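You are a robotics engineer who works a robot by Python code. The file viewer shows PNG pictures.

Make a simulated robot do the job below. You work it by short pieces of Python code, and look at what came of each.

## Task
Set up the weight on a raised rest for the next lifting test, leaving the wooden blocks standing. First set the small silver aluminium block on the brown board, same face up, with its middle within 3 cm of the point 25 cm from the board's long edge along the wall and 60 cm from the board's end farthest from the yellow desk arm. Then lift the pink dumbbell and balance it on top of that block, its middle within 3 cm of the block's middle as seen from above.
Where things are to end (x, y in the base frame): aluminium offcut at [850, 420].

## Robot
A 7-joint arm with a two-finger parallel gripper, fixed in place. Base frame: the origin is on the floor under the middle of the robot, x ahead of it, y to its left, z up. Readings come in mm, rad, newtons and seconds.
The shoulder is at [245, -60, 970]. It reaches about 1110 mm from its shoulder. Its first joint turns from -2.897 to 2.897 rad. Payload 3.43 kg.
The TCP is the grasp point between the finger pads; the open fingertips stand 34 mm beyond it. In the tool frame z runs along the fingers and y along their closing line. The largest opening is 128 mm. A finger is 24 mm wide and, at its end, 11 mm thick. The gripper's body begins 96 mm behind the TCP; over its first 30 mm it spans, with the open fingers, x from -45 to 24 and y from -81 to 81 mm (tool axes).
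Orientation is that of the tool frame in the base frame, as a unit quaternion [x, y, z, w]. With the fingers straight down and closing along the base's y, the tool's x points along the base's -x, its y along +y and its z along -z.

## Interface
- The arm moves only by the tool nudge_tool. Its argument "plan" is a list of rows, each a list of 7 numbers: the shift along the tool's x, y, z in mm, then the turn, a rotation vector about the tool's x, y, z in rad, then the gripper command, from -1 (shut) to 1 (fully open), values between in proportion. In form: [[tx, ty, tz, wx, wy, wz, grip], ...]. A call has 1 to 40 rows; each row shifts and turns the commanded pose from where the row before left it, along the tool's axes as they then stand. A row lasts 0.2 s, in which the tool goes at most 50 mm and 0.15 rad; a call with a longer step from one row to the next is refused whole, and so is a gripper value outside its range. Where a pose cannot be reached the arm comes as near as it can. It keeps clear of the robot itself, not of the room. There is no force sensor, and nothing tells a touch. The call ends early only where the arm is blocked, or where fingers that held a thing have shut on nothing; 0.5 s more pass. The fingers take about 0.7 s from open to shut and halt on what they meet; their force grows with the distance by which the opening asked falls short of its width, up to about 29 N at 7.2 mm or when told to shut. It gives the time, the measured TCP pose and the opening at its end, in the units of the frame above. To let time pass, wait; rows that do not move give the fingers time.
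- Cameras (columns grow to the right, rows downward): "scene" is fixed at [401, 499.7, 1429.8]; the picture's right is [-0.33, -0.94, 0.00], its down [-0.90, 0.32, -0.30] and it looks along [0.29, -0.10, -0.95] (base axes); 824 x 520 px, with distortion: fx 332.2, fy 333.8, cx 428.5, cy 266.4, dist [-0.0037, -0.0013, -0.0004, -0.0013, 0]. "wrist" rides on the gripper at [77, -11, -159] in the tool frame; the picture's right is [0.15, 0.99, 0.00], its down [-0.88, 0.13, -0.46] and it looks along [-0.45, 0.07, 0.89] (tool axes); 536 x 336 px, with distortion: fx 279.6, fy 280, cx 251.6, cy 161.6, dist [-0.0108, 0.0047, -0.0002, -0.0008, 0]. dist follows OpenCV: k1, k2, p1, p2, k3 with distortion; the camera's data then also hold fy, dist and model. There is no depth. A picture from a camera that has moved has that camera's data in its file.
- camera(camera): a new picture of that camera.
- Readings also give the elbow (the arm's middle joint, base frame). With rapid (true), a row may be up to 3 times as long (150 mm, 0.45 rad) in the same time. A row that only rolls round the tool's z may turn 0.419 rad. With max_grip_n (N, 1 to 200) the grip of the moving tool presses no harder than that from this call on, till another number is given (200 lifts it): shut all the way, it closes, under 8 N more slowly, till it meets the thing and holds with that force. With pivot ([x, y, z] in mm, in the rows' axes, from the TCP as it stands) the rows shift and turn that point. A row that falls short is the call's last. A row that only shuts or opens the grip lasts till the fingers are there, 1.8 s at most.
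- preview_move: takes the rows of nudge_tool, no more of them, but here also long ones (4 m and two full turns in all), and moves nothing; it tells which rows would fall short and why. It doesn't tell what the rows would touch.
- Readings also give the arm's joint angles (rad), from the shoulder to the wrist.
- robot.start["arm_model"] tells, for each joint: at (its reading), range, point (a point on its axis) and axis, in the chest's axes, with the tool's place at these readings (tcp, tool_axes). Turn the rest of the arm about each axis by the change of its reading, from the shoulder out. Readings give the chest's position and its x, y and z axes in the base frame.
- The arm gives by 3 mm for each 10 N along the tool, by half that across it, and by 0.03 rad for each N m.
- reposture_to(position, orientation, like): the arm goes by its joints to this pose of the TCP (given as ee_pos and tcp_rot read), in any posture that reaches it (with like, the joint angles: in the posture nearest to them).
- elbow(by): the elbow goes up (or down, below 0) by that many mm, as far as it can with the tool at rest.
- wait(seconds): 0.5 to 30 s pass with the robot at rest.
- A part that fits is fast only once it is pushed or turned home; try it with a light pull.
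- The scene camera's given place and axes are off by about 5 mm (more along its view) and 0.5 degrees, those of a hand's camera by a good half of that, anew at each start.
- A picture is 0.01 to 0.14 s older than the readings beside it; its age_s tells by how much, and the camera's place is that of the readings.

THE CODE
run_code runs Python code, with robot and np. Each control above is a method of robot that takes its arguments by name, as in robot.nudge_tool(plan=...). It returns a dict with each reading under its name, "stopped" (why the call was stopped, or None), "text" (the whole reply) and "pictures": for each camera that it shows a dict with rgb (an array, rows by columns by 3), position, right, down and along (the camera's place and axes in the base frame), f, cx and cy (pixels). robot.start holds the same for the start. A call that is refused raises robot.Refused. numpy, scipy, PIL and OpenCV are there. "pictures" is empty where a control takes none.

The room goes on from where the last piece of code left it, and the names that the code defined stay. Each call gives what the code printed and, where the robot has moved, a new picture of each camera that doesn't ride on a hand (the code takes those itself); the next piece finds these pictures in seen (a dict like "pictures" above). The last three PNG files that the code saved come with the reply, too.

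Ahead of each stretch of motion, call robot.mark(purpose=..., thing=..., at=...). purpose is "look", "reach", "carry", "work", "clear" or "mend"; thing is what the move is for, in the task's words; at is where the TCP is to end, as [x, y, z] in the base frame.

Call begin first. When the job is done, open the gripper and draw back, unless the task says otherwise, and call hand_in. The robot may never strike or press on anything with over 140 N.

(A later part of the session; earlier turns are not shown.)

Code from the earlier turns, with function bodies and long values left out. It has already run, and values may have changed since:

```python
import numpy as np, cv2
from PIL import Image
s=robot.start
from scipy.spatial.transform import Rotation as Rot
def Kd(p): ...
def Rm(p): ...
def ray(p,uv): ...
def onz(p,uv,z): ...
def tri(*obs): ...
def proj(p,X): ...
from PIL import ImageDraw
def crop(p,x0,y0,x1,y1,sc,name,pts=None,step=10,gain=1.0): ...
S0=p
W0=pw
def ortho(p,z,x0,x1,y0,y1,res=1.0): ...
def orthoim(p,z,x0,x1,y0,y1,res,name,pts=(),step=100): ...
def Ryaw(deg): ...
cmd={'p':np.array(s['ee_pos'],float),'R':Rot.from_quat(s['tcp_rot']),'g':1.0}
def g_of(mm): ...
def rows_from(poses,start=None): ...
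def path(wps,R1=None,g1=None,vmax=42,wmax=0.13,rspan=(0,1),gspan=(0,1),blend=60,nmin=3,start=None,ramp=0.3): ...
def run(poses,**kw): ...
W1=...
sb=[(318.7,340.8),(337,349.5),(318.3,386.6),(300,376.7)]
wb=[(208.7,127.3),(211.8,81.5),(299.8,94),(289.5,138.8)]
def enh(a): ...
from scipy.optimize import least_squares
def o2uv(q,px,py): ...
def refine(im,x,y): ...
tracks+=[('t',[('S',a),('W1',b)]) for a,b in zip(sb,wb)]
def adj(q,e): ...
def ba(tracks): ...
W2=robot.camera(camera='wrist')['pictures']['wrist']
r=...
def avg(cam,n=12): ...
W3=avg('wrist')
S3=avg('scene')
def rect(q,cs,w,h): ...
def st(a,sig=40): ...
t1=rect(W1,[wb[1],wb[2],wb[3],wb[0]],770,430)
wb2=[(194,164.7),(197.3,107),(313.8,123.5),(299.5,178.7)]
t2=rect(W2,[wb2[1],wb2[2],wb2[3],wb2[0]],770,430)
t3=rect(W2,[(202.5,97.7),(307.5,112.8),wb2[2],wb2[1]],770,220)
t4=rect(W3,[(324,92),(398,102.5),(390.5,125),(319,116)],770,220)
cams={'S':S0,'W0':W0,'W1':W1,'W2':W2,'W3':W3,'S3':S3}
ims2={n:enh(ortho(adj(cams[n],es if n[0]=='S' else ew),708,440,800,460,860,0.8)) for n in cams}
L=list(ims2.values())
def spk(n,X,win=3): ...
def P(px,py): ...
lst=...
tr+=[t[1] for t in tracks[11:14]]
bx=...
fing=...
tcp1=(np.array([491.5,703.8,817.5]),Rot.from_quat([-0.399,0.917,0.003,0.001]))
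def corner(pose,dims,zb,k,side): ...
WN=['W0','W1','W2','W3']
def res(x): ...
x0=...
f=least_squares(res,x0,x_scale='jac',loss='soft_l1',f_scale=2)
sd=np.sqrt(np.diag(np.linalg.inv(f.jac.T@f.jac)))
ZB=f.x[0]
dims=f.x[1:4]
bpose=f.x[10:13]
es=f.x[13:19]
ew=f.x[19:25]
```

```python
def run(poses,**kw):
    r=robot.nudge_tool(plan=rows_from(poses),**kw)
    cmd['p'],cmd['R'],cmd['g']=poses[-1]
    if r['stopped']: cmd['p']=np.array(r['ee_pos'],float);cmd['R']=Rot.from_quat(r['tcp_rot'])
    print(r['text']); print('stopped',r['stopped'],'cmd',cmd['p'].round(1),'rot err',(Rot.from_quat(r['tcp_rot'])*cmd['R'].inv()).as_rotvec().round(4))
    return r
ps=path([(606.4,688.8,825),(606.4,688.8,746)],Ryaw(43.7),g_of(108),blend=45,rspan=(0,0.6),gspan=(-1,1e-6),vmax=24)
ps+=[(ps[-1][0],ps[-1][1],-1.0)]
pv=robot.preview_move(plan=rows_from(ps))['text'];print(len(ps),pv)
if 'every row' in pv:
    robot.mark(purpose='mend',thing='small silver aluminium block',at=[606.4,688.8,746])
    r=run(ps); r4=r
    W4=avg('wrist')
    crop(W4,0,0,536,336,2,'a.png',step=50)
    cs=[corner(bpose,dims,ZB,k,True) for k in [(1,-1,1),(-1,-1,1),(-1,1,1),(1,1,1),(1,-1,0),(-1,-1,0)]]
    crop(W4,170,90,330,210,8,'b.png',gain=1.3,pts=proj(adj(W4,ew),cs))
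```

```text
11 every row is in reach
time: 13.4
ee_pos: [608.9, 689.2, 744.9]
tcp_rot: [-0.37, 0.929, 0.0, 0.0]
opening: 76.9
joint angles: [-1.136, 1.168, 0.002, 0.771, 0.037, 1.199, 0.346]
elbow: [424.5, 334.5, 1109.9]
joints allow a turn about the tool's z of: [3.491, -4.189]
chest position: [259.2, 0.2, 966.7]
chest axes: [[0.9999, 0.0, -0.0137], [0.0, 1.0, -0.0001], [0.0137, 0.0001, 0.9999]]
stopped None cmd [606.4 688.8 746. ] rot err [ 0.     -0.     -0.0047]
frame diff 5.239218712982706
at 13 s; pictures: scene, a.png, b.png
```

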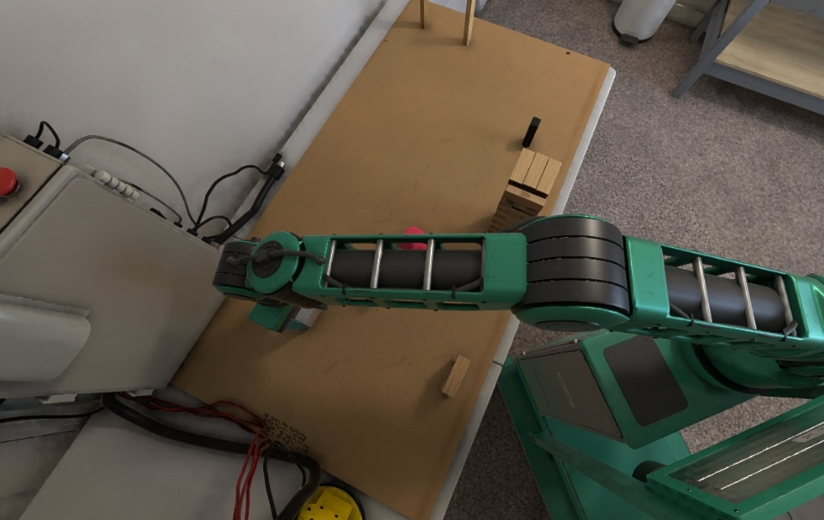

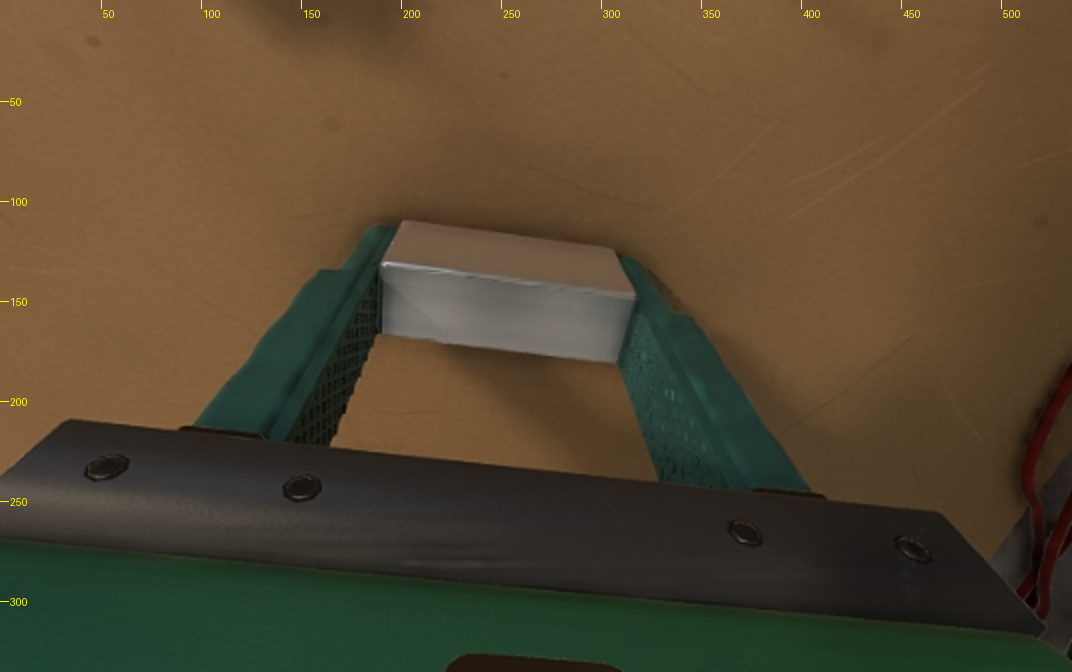

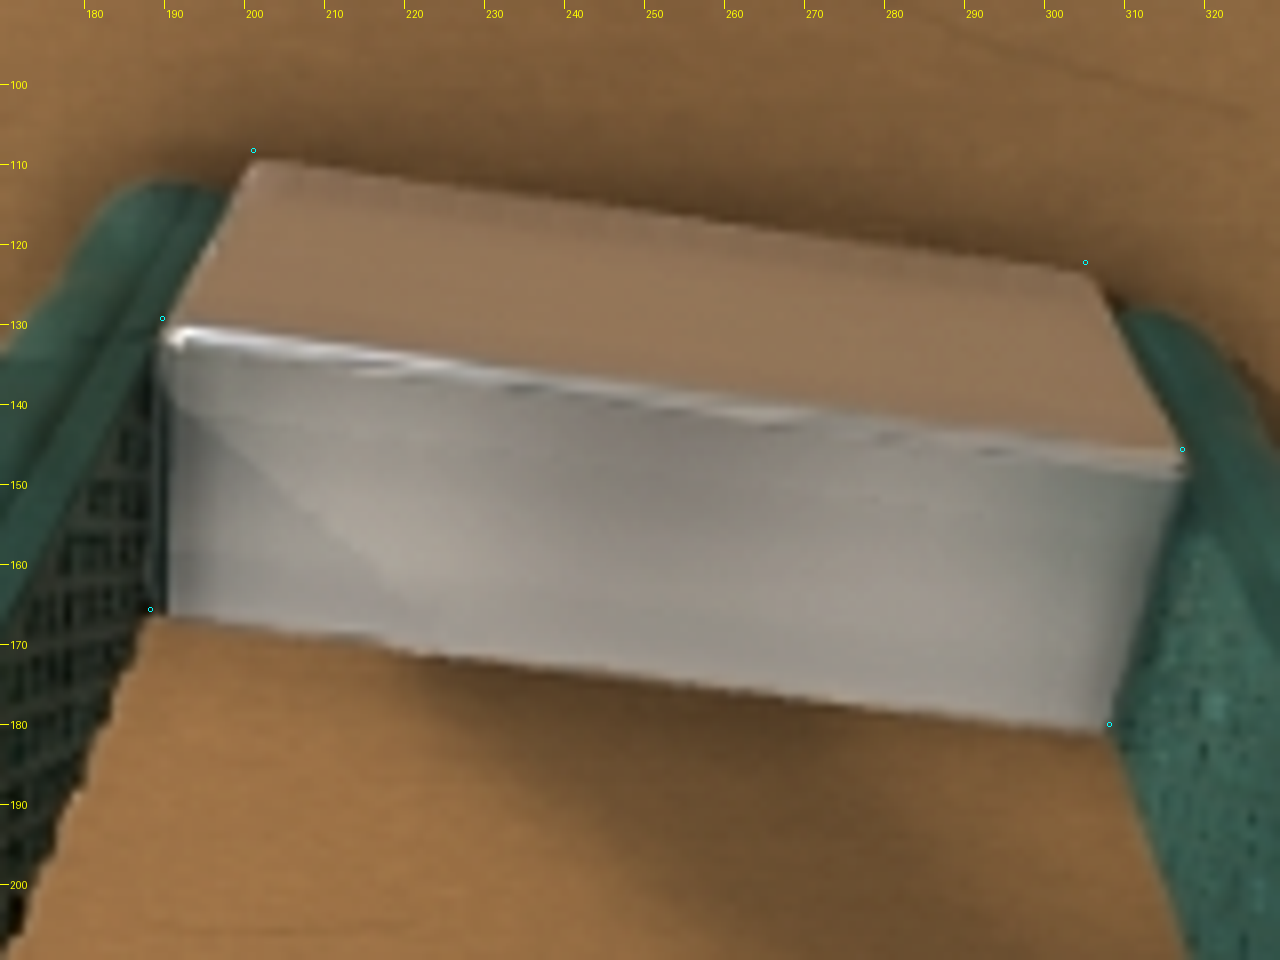

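```python
PHI=120.; e=np.array([np.cos(np.radians(PHI)),np.sin(np.radians(PHI)),0]); up=np.array([0,0,1.])
lat=np.cross(up,e)
Rlean=Rot.from_rotvec(lat*np.pi/4)*Ryaw(PHI); print('tool z',Rlean.apply([0,0,1]).round(3),'tool x',Rlean.apply([1,0,0]).round(3))
ps=path([(608,688,795),(765,570,795),(850,420,795),(850,420,752)],Ryaw(PHI),blend=40,rspan=(0.12,0.88),vmax=28,wmax=0.12)
for z in (748,745.5): ps.append((np.array([850,420,z],float),ps[-1][1],-1.0))
C=np.array([850,420,728.]); T1=C+24*e+17*up
extra=[(T1,Rlean,-1),(T1+55*up,Rlean,-1)]
for sgn in (1,-1):
    ex=extra+[(T1+55*up,Rlean*Rot.from_rotvec([0,0,sgn*a]),-1) for a in (np.pi/2,np.pi)]
    ex.append((C+17*e+15*up,ex[-1][1],-1))
    print(sgn,robot.preview_move(plan=rows_from(ps+ex))['text'])
print(len(ps))
```

```text
tool z [ 0.354 -0.612 -0.707] tool x [ 0.354 -0.612  0.707]
1 every row is in reach
-1 would fall short: row 30, 31 (row 30: joint 7 at its end (1 is at the shoulder); short by 1.0 mm and 0.401 rad; another posture of the arm reaches the last pose)
26
at 13 s; pictures: scene
```

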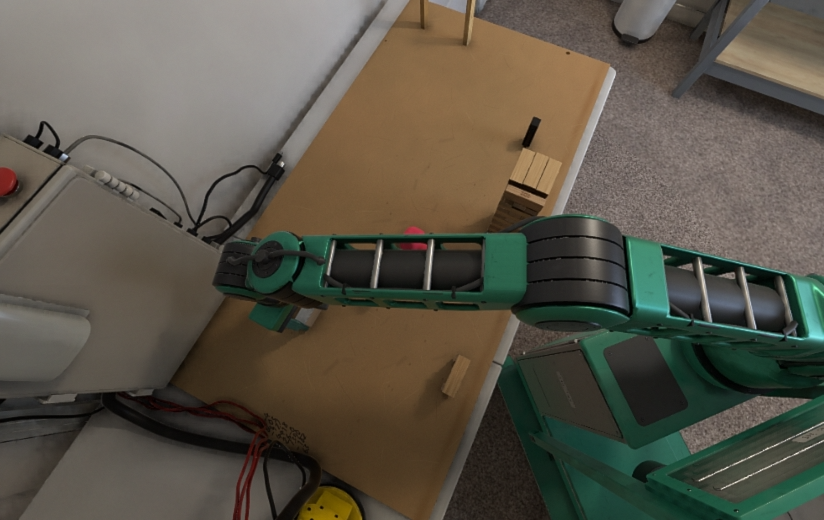

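```python
robot.mark(purpose='mend',thing='small silver aluminium block',at=[850,420,745.5])
r=run(ps); r5=r
W5=avg('wrist')
crop(W5,0,0,536,336,2,'a.png',step=50)
crop(W5,170,90,330,210,8,'b.png',gain=1.3)
```

```text
time: 19.0
ee_pos: [850.6, 417.8, 744.9]
tcp_rot: [0.866, -0.499, 0.002, 0.001]
opening: 76.9
joint angles: [-0.843, 1.047, -0.503, 1.087, -0.733, 0.918, -0.895]
elbow: [531.7, 234.1, 1168.4]
joints allow a turn about the tool's z of: [5.411, -2.618]
chest position: [259.3, 0.2, 966.6]
chest axes: [[0.9999, 0.0, -0.0139], [0.0, 1.0, -0.0001], [0.0139, 0.0001, 0.9999]]
stopped None cmd [850.  420.  745.5] rot err [-0.0037 -0.0025  0.0017]
frame diff 7.373204661217721
at 19 s; pictures: scene, a.png, b.png
```

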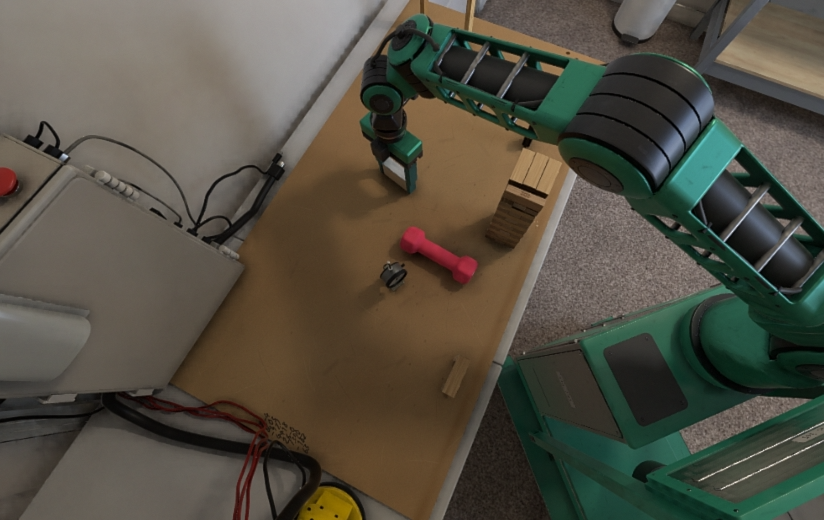

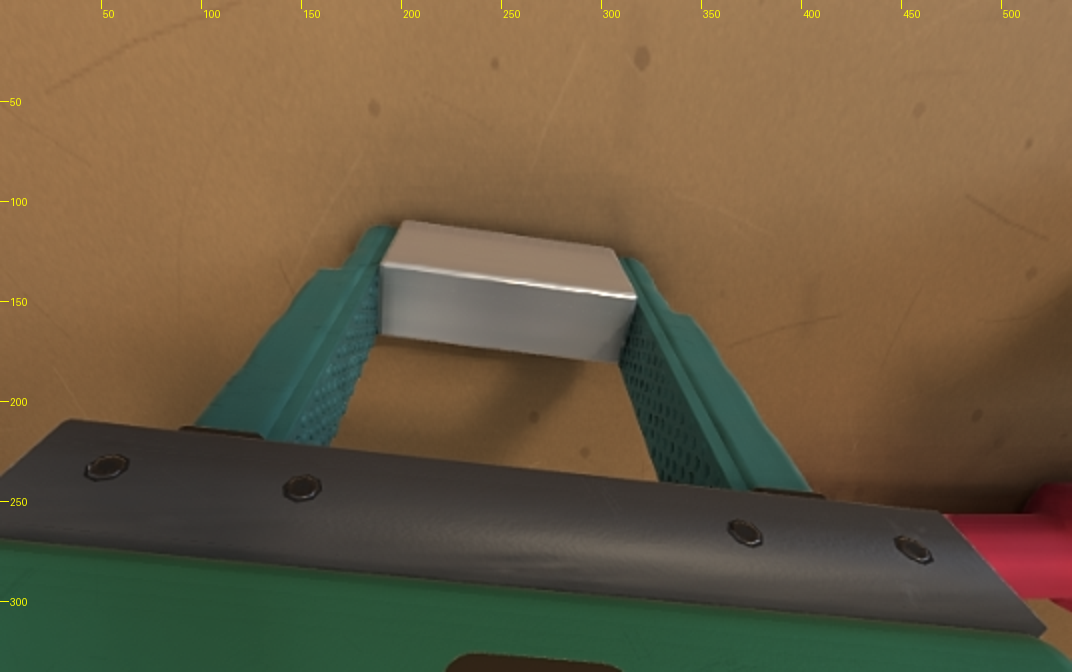

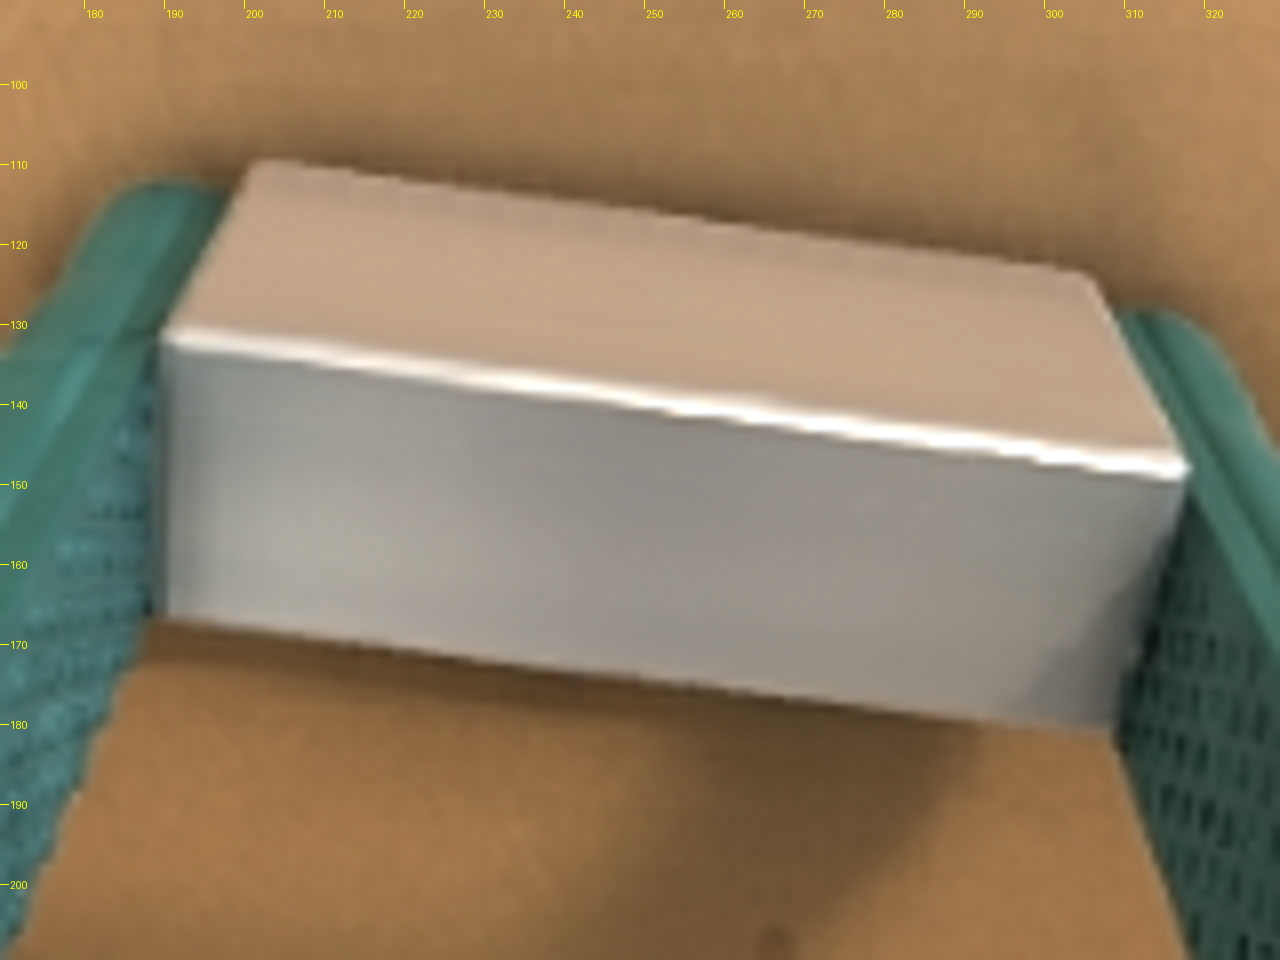

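```python
C=np.array([850.5,418.5,728.])
g=g_of(102); ps=[(cmd['p'],cmd['R'],g)]
n=10
for i in range(1,n+1):
    u=0.5-0.5*np.cos(np.pi*i/n); a=u*np.pi/4
    Ri=Rot.from_rotvec(lat*a)*Ryaw(PHI)
    tip=np.array([850,420,711.5])*(1-u)+np.array([C[0],C[1],711.5])*u+up*9.5*min(1,1.8*u)
    ps.append((tip-Ri.apply([0,0,34]),Ri,g))
pv=robot.preview_move(plan=rows_from(ps))['text'];print(len(ps),pv)
if 'every row' in pv:
    robot.mark(purpose='mend',thing='small silver aluminium block',at=[float(v) for v in ps[-1][0].round(1)])
    r=run(ps); r6=r
    W6=avg('wrist',6)
    crop(W6,0,0,536,336,2,'a.png',step=50)
    bp=np.array([C[0],C[1],np.radians(PHI-90)])
    cs=[corner(bp,dims,ZB,k,True) for k in [(1,-1,1),(-1,-1,1),(-1,1,1),(1,1,1),(1,1,0),(-1,1,0)]]
    crop(W6,170,80,330,200,8,'b.png',gain=1.3,pts=proj(adj(W6,ew),cs))
```

```text
11 every row is in reach
time: 22.0
ee_pos: [839.1, 439.4, 744.0]
tcp_rot: [0.8, -0.464, 0.33, 0.189]
opening: 101.8
joint angles: [-1.173, 1.34, -0.878, 0.792, -0.459, 1.37, -0.857]
elbow: [446.4, 342.0, 1049.6]
joints allow a turn about the tool's z of: [5.236, -2.618]
chest position: [259.2, 0.2, 966.6]
chest axes: [[0.9999, 0.0, -0.0138], [0.0, 1.0, -0.0001], [0.0138, 0.0001, 0.9999]]
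stopped None cmd [838.5 439.3 745. ] rot err [ 0.0064 -0.0008 -0.0024]
frame diff 8.658446976427387
at 22 s; pictures: scene, a.png, b.png
```

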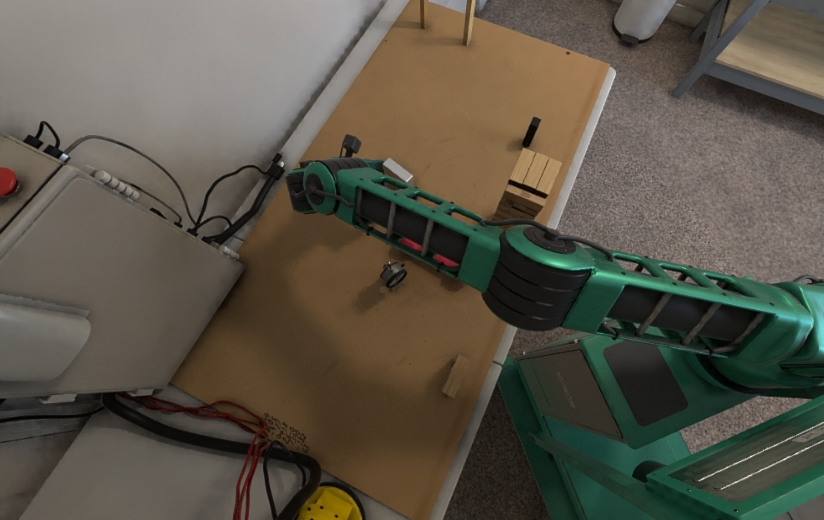

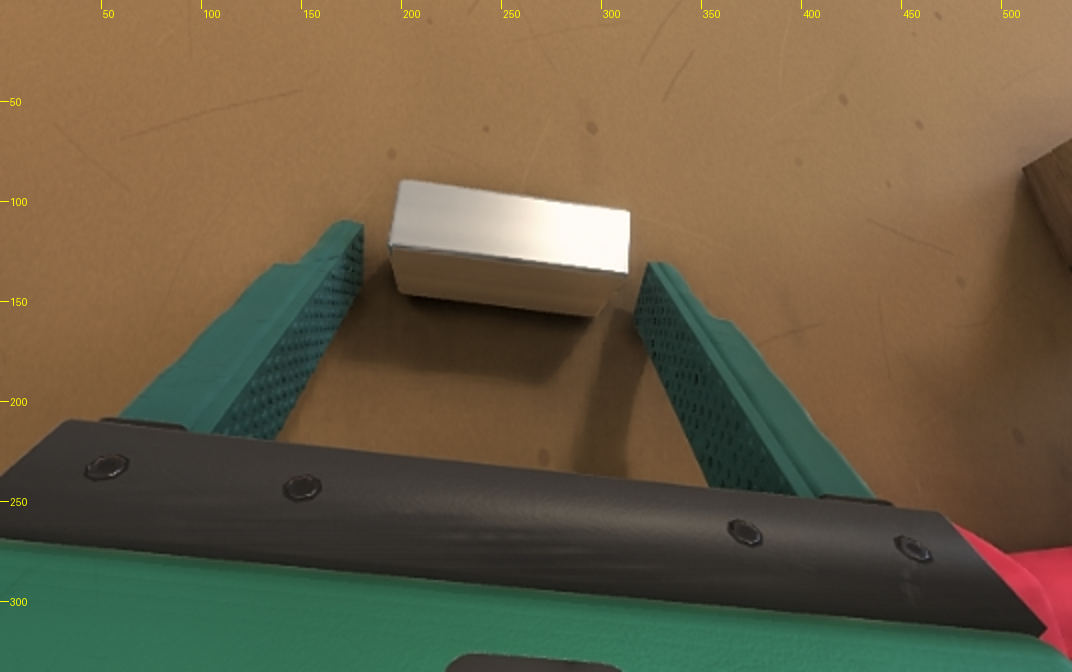

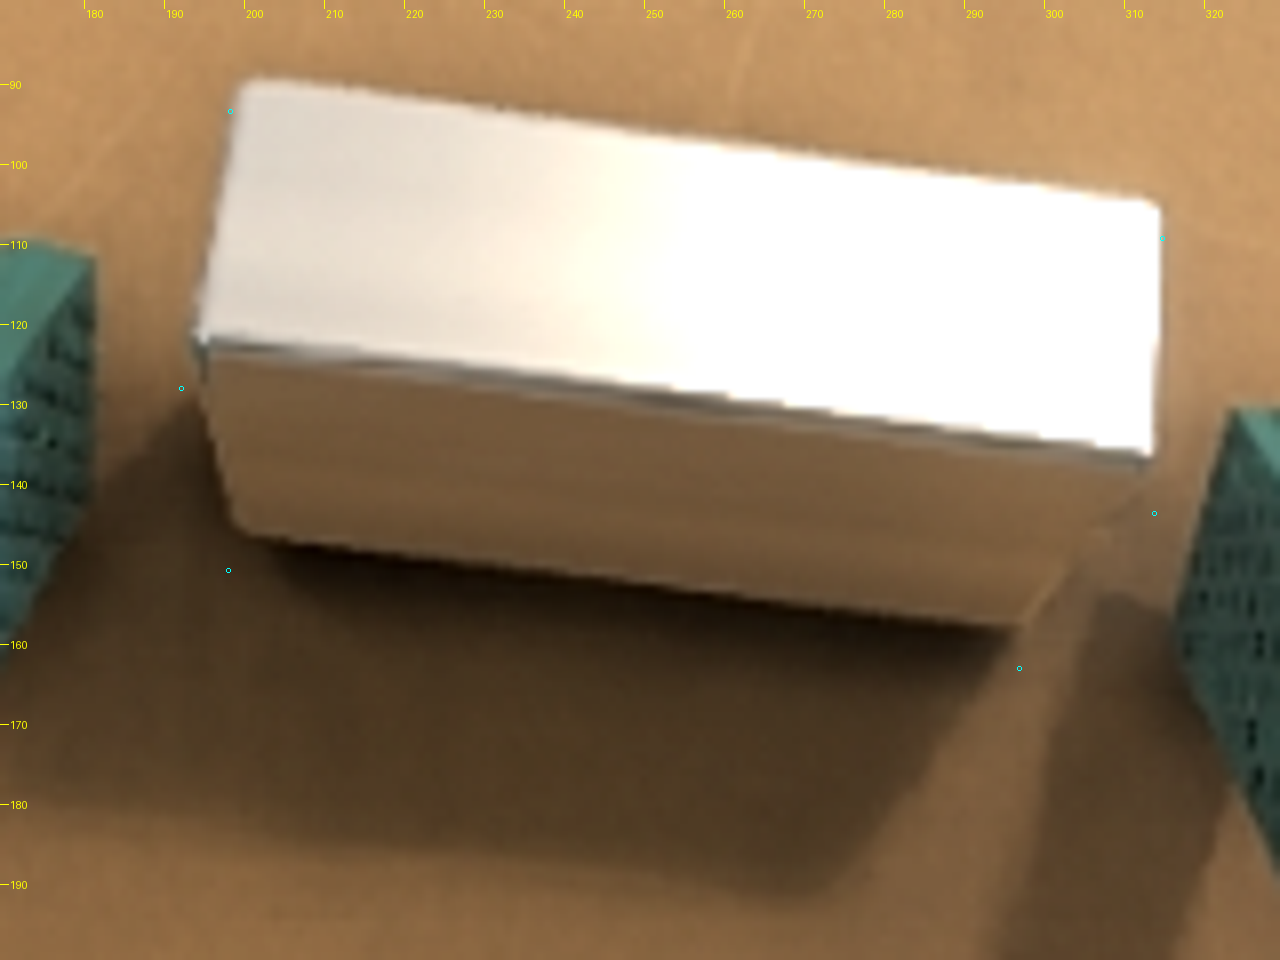

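```python
W6=avg('wrist',16); print(W6['position'],W6['along'],W6['age_s'])
ob6=[((1,-1,1),(199.5,88.5)),((-1,-1,1),(314.5,104.7)),((-1,1,1),(313.5,137.7)),((1,1,1),(193.2,122)),((1,1,0),(199,146)),((-1,1,0),(297.5,158))]
def fitbox(q,ob,side,x0):
    f=least_squares(lambda x:np.concatenate([proj(adj(q,ew),corner(x[:3],dims,x[3],k,side))[0]-uv for k,uv in ob]+[[(x[3]-ZB)/2]]),x0); print(f.x,np.degrees(f.x[2]),f.fun.round(1)); return f.x
b6=fitbox(W6,ob6,True,[*bp,ZB])
def prof(q,cs,wmm,xr=(0.25,0.8)):
    a=rect(q,cs,760,int(wmm*10)).mean(2); g=a[:,int(760*xr[0]):int(760*xr[1])].mean(1)
    y=np.arange(len(g))/10; m=(y>2.5)&(y<wmm-2.5)
    pf=np.polyval(np.polyfit(y[m],g[m],4 if wmm>30 else 2),y); return y[m],(g/pf-1)[m]*100
def plot(curves,name):
    im=Image.new('RGB',(1000,170*len(curves)),'white');d=ImageDraw.Draw(im)
    for i,(n,(y,v)) in enumerate(curves):
        y0=85+170*i; d.line([0,y0,1000,y0],fill='gray'); d.text((2,y0-80),n,fill='black')
        for t in range(0,45,5): d.line([40+t*22,y0-80,40+t*22,y0+80],fill='#ddd'); d.text((42+t*22,y0+68),str(t),fill='black')
        d.line([(40+a*22,y0-b*45) for a,b in zip(y,v)],fill='blue',width=2)
    im.save(name)
o=dict(ob6)
f6=[o[(1,1,1)],o[(-1,1,1)],o[(-1,1,0)],o[(1,1,0)]]
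f5=[(189.3,130.5),(318.5,147),(306,123.7),(201,109)]
cur=[('orig top W1 near->far',prof(W1,[wb[1],wb[2],wb[3],wb[0]],42)),('orig top W2',prof(W2,[wb2[1],wb2[2],wb2[3],wb2[0]],42,(0.55,0.9))),
('presumed top W6 upper->lower',prof(W6,f6,42,(0.15,0.85))),('other face W5 upper->lower',prof(W5,f5,42,(0.15,0.85))),('other face W4',prof(W4,f5,42,(0.15,0.85))),
('narrow W3',prof(W3,[(324,92),(398.5,102),(390.5,126),(319,116.3)],24.2))]
plot(cur,'a.png')
Image.fromarray(np.vstack([st(rect(W6,f6,770,430)),st(rect(W5,f5,770,430))])).save('b.png')
```

```text
frame diff 7.626104966240227
[820.7 493.8 911.4] [ 0.0988 -0.2983 -0.9494] 0.037
[852.58423357 414.89215951   0.52299428 706.42477411] 29.96536513622726 [-0.1 -0.2  0.2 -0.5  0.2  0.3  0.2  0.3 -0.  -0.1 -0.5  0.2 -0.3]
at 22 s; pictures: a.png, b.png
```

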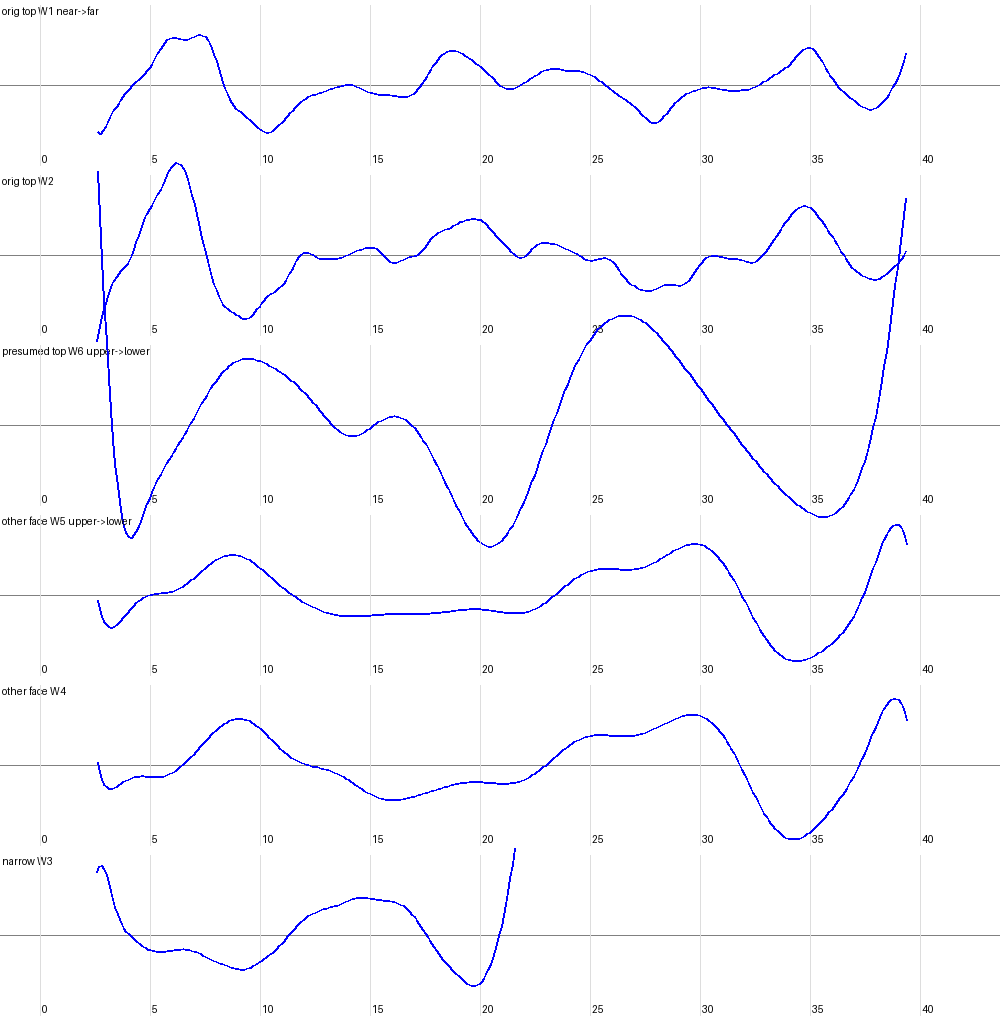

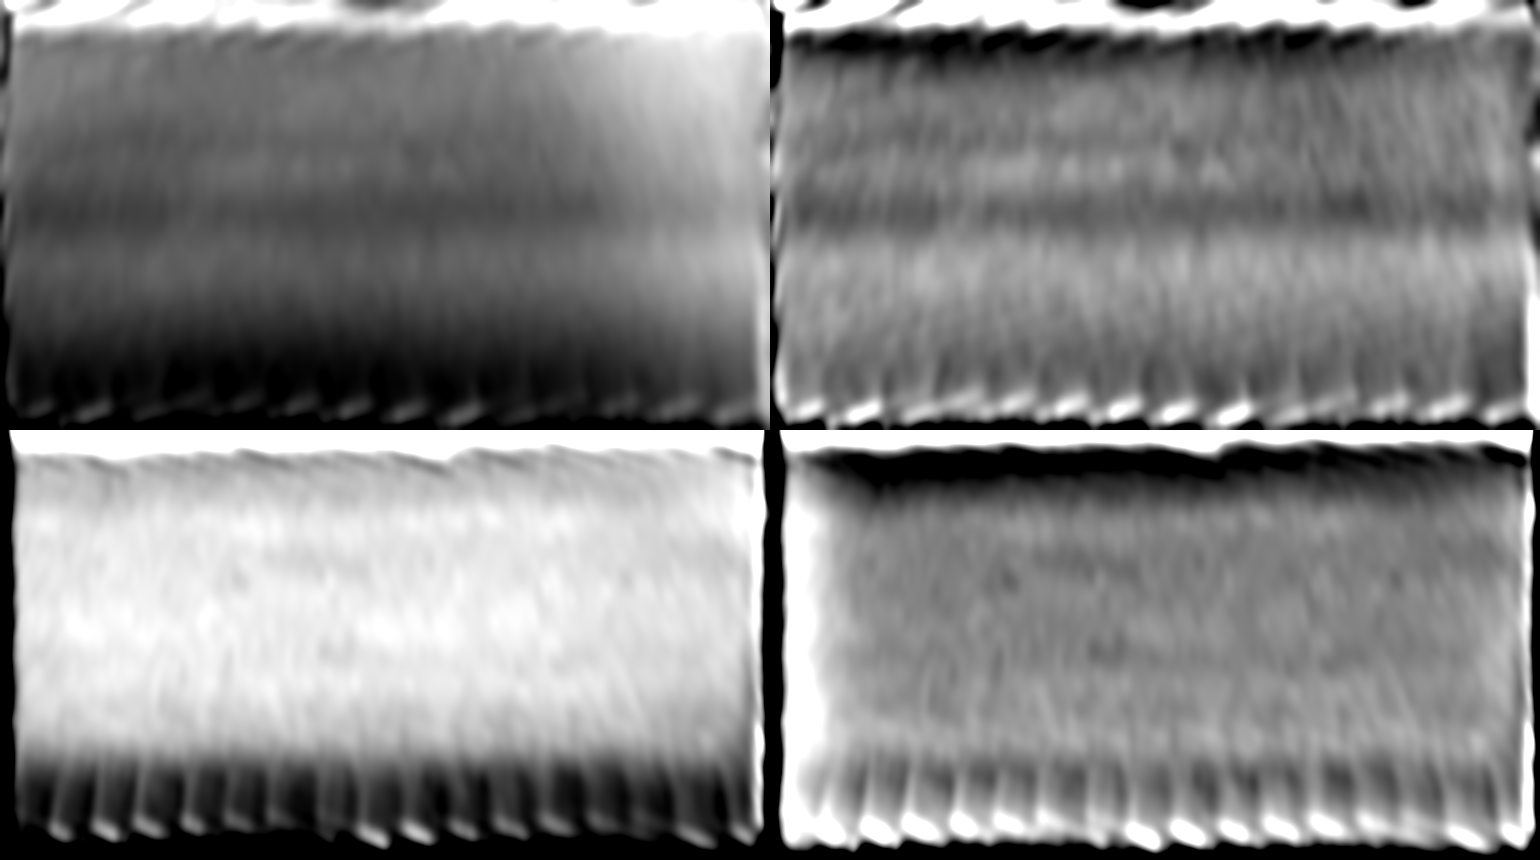

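```python
p1=cmd['p']-3.5*e
robot.mark(purpose='mend',thing='small silver aluminium block',at=[float(v) for v in p1.round(1)])
r=run([(p1,cmd['R'],cmd['g']),(p1,cmd['R'],-1.0)]); r7=r
W7=avg('wrist',6)
cs=[corner(b6[:3],dims,b6[3],k,True) for k,_ in ob6]
crop(W7,170,80,330,200,8,'b.png',gain=1.3,pts=proj(adj(W7,ew),cs))
Rt=Rot.from_quat(r['tcp_rot']); cb=Rt.inv().apply(np.array([b6[0],b6[1],b6[3]+21.05])-r['ee_pos']);print('block centre in tool',cb)
```

```text
time: 23.3
ee_pos: [841.0, 435.2, 744.7]
tcp_rot: [0.799, -0.464, 0.331, 0.193]
opening: 76.3
joint angles: [-1.169, 1.34, -0.881, 0.794, -0.461, 1.37, -0.859]
elbow: [449.4, 342.8, 1046.4]
joints allow a turn about the tool's z of: [5.236, -2.618]
chest position: [259.2, 0.2, 966.6]
chest axes: [[0.9999, 0.0, -0.0138], [0.0, 1.0, -0.0001], [0.0138, 0.0001, 0.9999]]
stopped None cmd [840.2 436.3 745. ] rot err [-0.0013  0.0007 -0.0056]
frame diff 3.1506307746979387
block centre in tool [ 4.32833375 -0.030054   28.71542936]
at 23 s; pictures: scene, b.png
```

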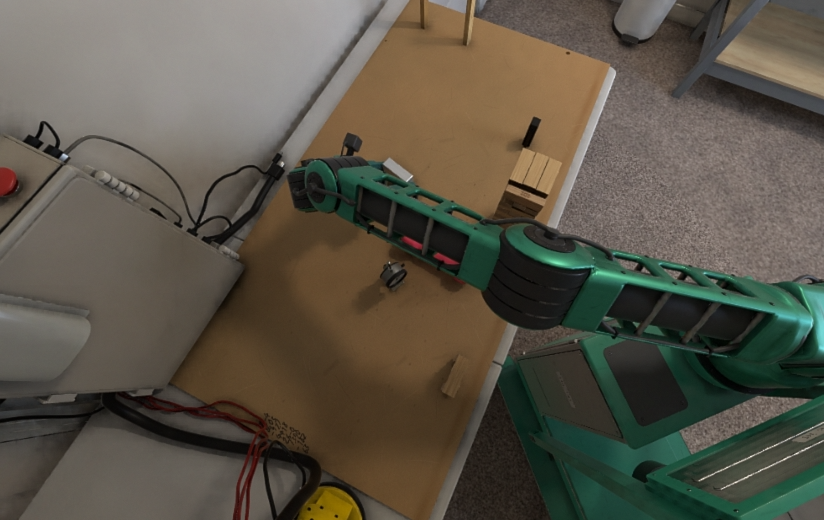

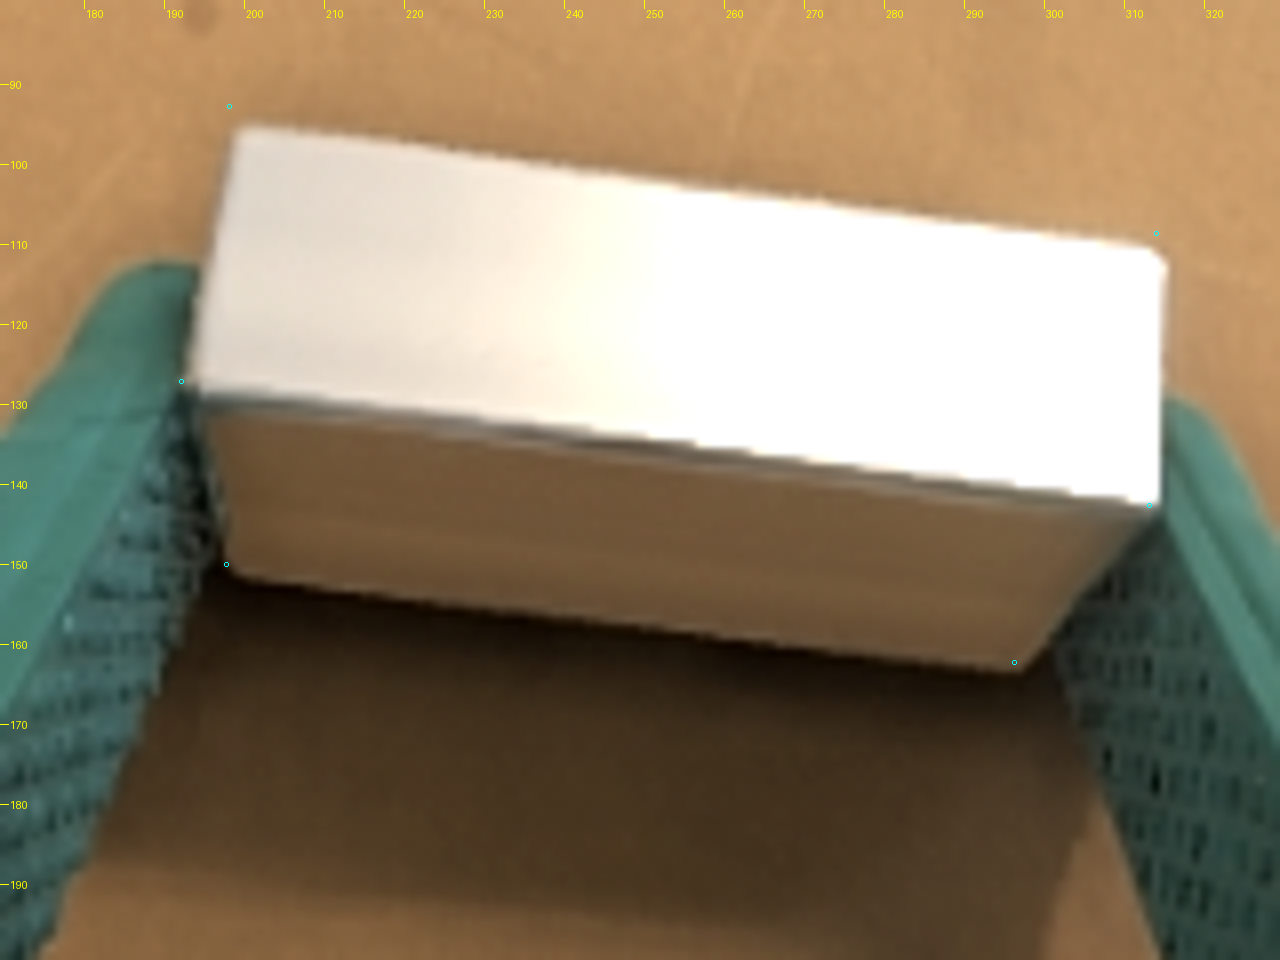

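```python
Rf=Rlean*Rot.from_rotvec([0,0,np.pi]); cb=np.array([3.3,0,28.5])
pf=np.array([850,420,719.6])-Rf.apply(cb); p0=cmd['p'].copy()
w=np.r_[0,0.04,0.09,[0.1435]*20,0.09,0.04,0.0116,0,0]; w*=np.pi/w.sum(); th=np.cumsum(w)
ps=[];low=[]
ex=np.r_[4,10,14,[15]*20,13,10,6,2.5,0]
bc=[cb+Rlean.inv().apply(a*38.3*lat+b*12.2*e+c_*21.2*up) for a in(1,-1) for b in(1,-1) for c_ in(1,-1)]+[[a*12,b*50,34] for a in(1,-1) for b in(1,-1)]
for t,h in zip(th,ex):
    Ri=Rlean*Rot.from_rotvec([0,0,t]); q=p0+(pf-p0)*t/np.pi+up*(h+34*np.sin(t)); ps.append((q,Ri,-1.0))
    low.append((q+Ri.apply(bc))[:,2].min()-ZB)
print(np.round(low,1),pf)
pv=robot.preview_move(plan=rows_from(ps))['text'];print(len(ps),pv)
if 'every row' in pv:
    robot.mark(purpose='mend',thing='small silver aluminium block',at=[float(v) for v in pf.round(1)])
    r=run(ps); r8=r
    W8=avg('wrist',12)
    crop(W8,0,0,536,336,2,'a.png',step=50)
    crop(W8,170,80,330,200,8,'b.png',gain=1.3)
```

```text
[ 3.   9.2 13.7 15.6 16.5 17.4 18.3 19.1 19.8 20.4 20.9 21.3 21.6 21.7
 21.6 21.4 21.1 20.2 19.4 18.6 18.1 17.5 16.4 13.7 10.4  6.3  2.8  0.3] [841.09045456 435.43178538 742.08599564]
28 every row is in reach
time: 29.1
ee_pos: [843.4, 435.2, 744.4]
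tcp_rot: [0.462, 0.799, -0.192, 0.334]
opening: 76.3
joint angles: [-1.133, 1.477, -0.644, 0.539, 0.963, 1.477, 1.044]
elbow: [462.2, 341.5, 978.1]
joints allow a turn about the tool's z of: [2.094, -5.76]
chest position: [259.0, -0.0, 966.7]
chest axes: [[0.9999, 0.0, -0.0135], [0.0, 1.0, 0.0001], [0.0135, -0.0001, 0.9999]]
stopped None cmd [841.1 435.4 742.1] rot err [-0.0038 -0.0043 -0.0006]
frame diff 0.8631655709547501
at 29 s; pictures: scene, a.png, b.png
```

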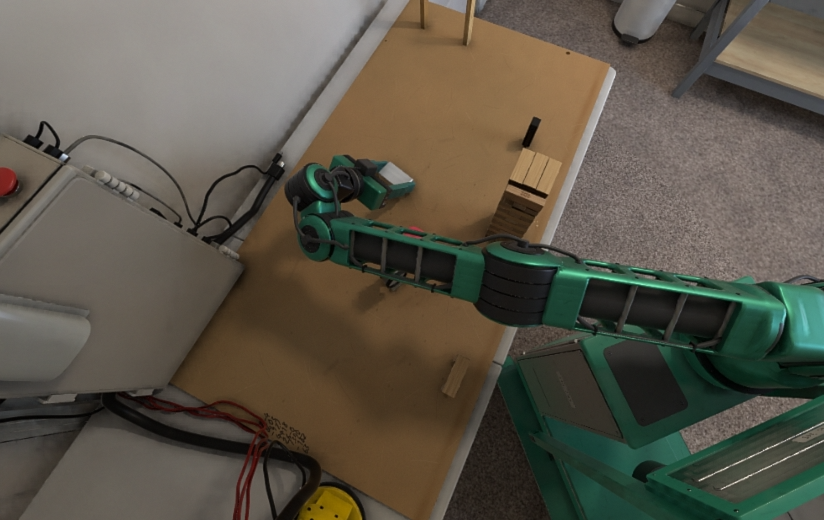

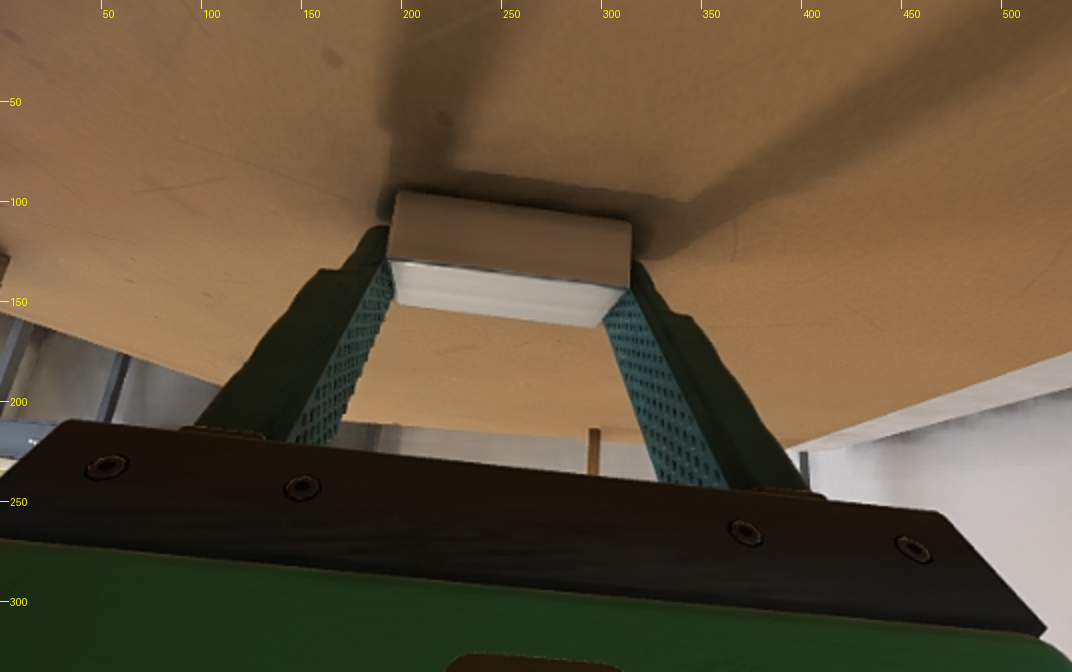

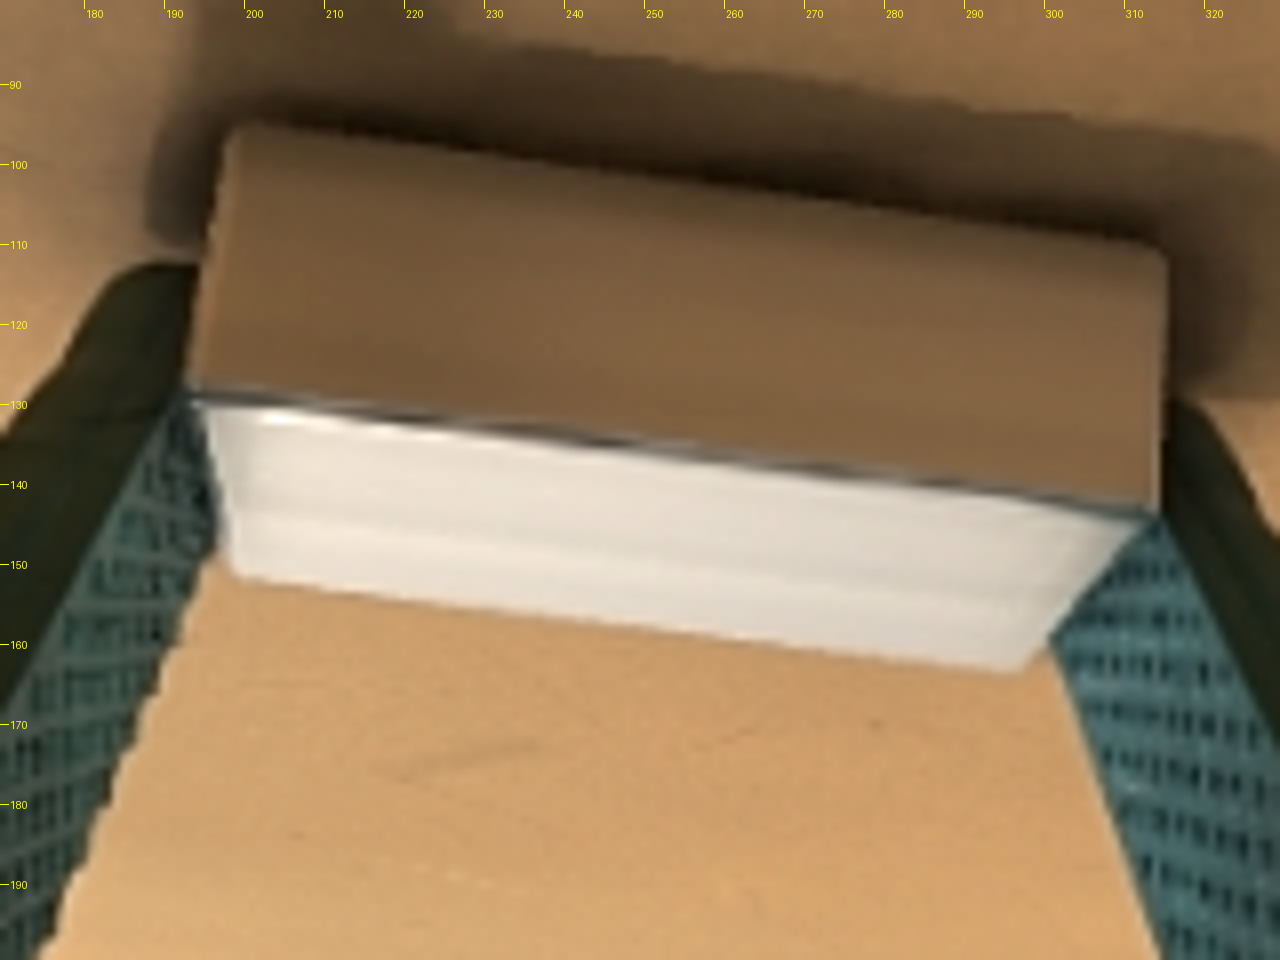

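```python
am=s['arm_model']
def fk(q,rr):
    Cp=np.array(rr['chest position']);Ca=np.array(rr['chest axes']).T
    R=Rot.identity();t=np.zeros(3);pts=[];axs=[]
    for a,pt,q0,qi in zip(am['axis'],am['point'],am['at'],q):
        a=np.array(a);pt=np.array(pt);pts.append(R.apply(pt)+t);axs.append(R.apply(a))
        Ri=Rot.from_rotvec(a/np.linalg.norm(a)*(qi-q0)); t=t+R.apply(pt-Ri.apply(pt));R=R*Ri
    pts.append(R.apply(am['tcp'])+t)
    return np.array(pts)@Ca.T+Cp,np.array(axs)@Ca.T,Ca@R.apply(np.array(am['tool_axes'])).T
S8=avg('scene',8)
gt=tri((adj(S0,es),(388.2,261.8)),(adj(W0,ew),(475.5,224.5)));print('gauge tip',gt)
for rr in (r7,r8):
    pts,axs,_=fk(rr['joint angles'],rr); print(pts.round(),axs.round(2))
    print('dist tip-forearm axis',np.linalg.norm(np.cross(gt[0]-pts[4],axs[4])))
crop(S8,270,130,570,340,4,'a.png',gain=1.6,pts=proj(adj(S8,es),pts[3:]),step=20)
crop(S8,365,245,425,305,10,'b.png',gain=1.8);crop(S3,365,245,425,305,10,'c.png',gain=1.8)
Image.fromarray(np.hstack([np.array(Image.open('b.png')),np.array(Image.open('c.png'))])).save('b.png')
f8=[(192.5,129),(314.5,144.3),(297.5,163.5),(198.3,151.5)]
plot(cur[:2]+[('presumed top W8',prof(W8,f8,42,(0.25,0.85)))],'c.png')
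```

```text
frame diff 0.8137672703510083
gauge tip (array([601.9, 505.9, 862.7]), [0.2, 0.2])
[[ 246.  -60.  820.]
 [ 246.  -60.  970.]
 [ 298.   63. 1002.]
 [ 451.  342. 1049.]
 [ 699.  535.  984.]
 [ 742.  590.  933.]
 [ 767.  547.  884.]
 [ 832.  435.  757.]] [[-0.   -0.   -1.  ]
 [-0.92  0.39  0.  ]
 [ 0.38  0.9   0.23]
 [-0.52  0.41 -0.75]
 [ 0.27 -0.76 -0.6 ]
 [-0.82  0.14 -0.55]
 [ 0.36 -0.61 -0.7 ]]
dist tip-forearm axis 142.4629875955525
[[246. -60. 820.]
 [246. -60. 970.]
 [304.  63. 983.]
 [462. 343. 980.]
 [660. 585. 906.]
 [742. 590. 932.]
 [767. 547. 883.]
 [833. 436. 757.]] [[ 0.    0.   -1.  ]
 [-0.91  0.42 -0.  ]
 [ 0.42  0.9   0.09]
 [-0.7   0.39 -0.6 ]
 [ 0.28 -0.62 -0.73]
 [ 0.14  0.78 -0.61]
 [ 0.37 -0.61 -0.7 ]]
dist tip-forearm axis 84.91949070464639
at 29 s; pictures: a.png, b.png, c.png
```

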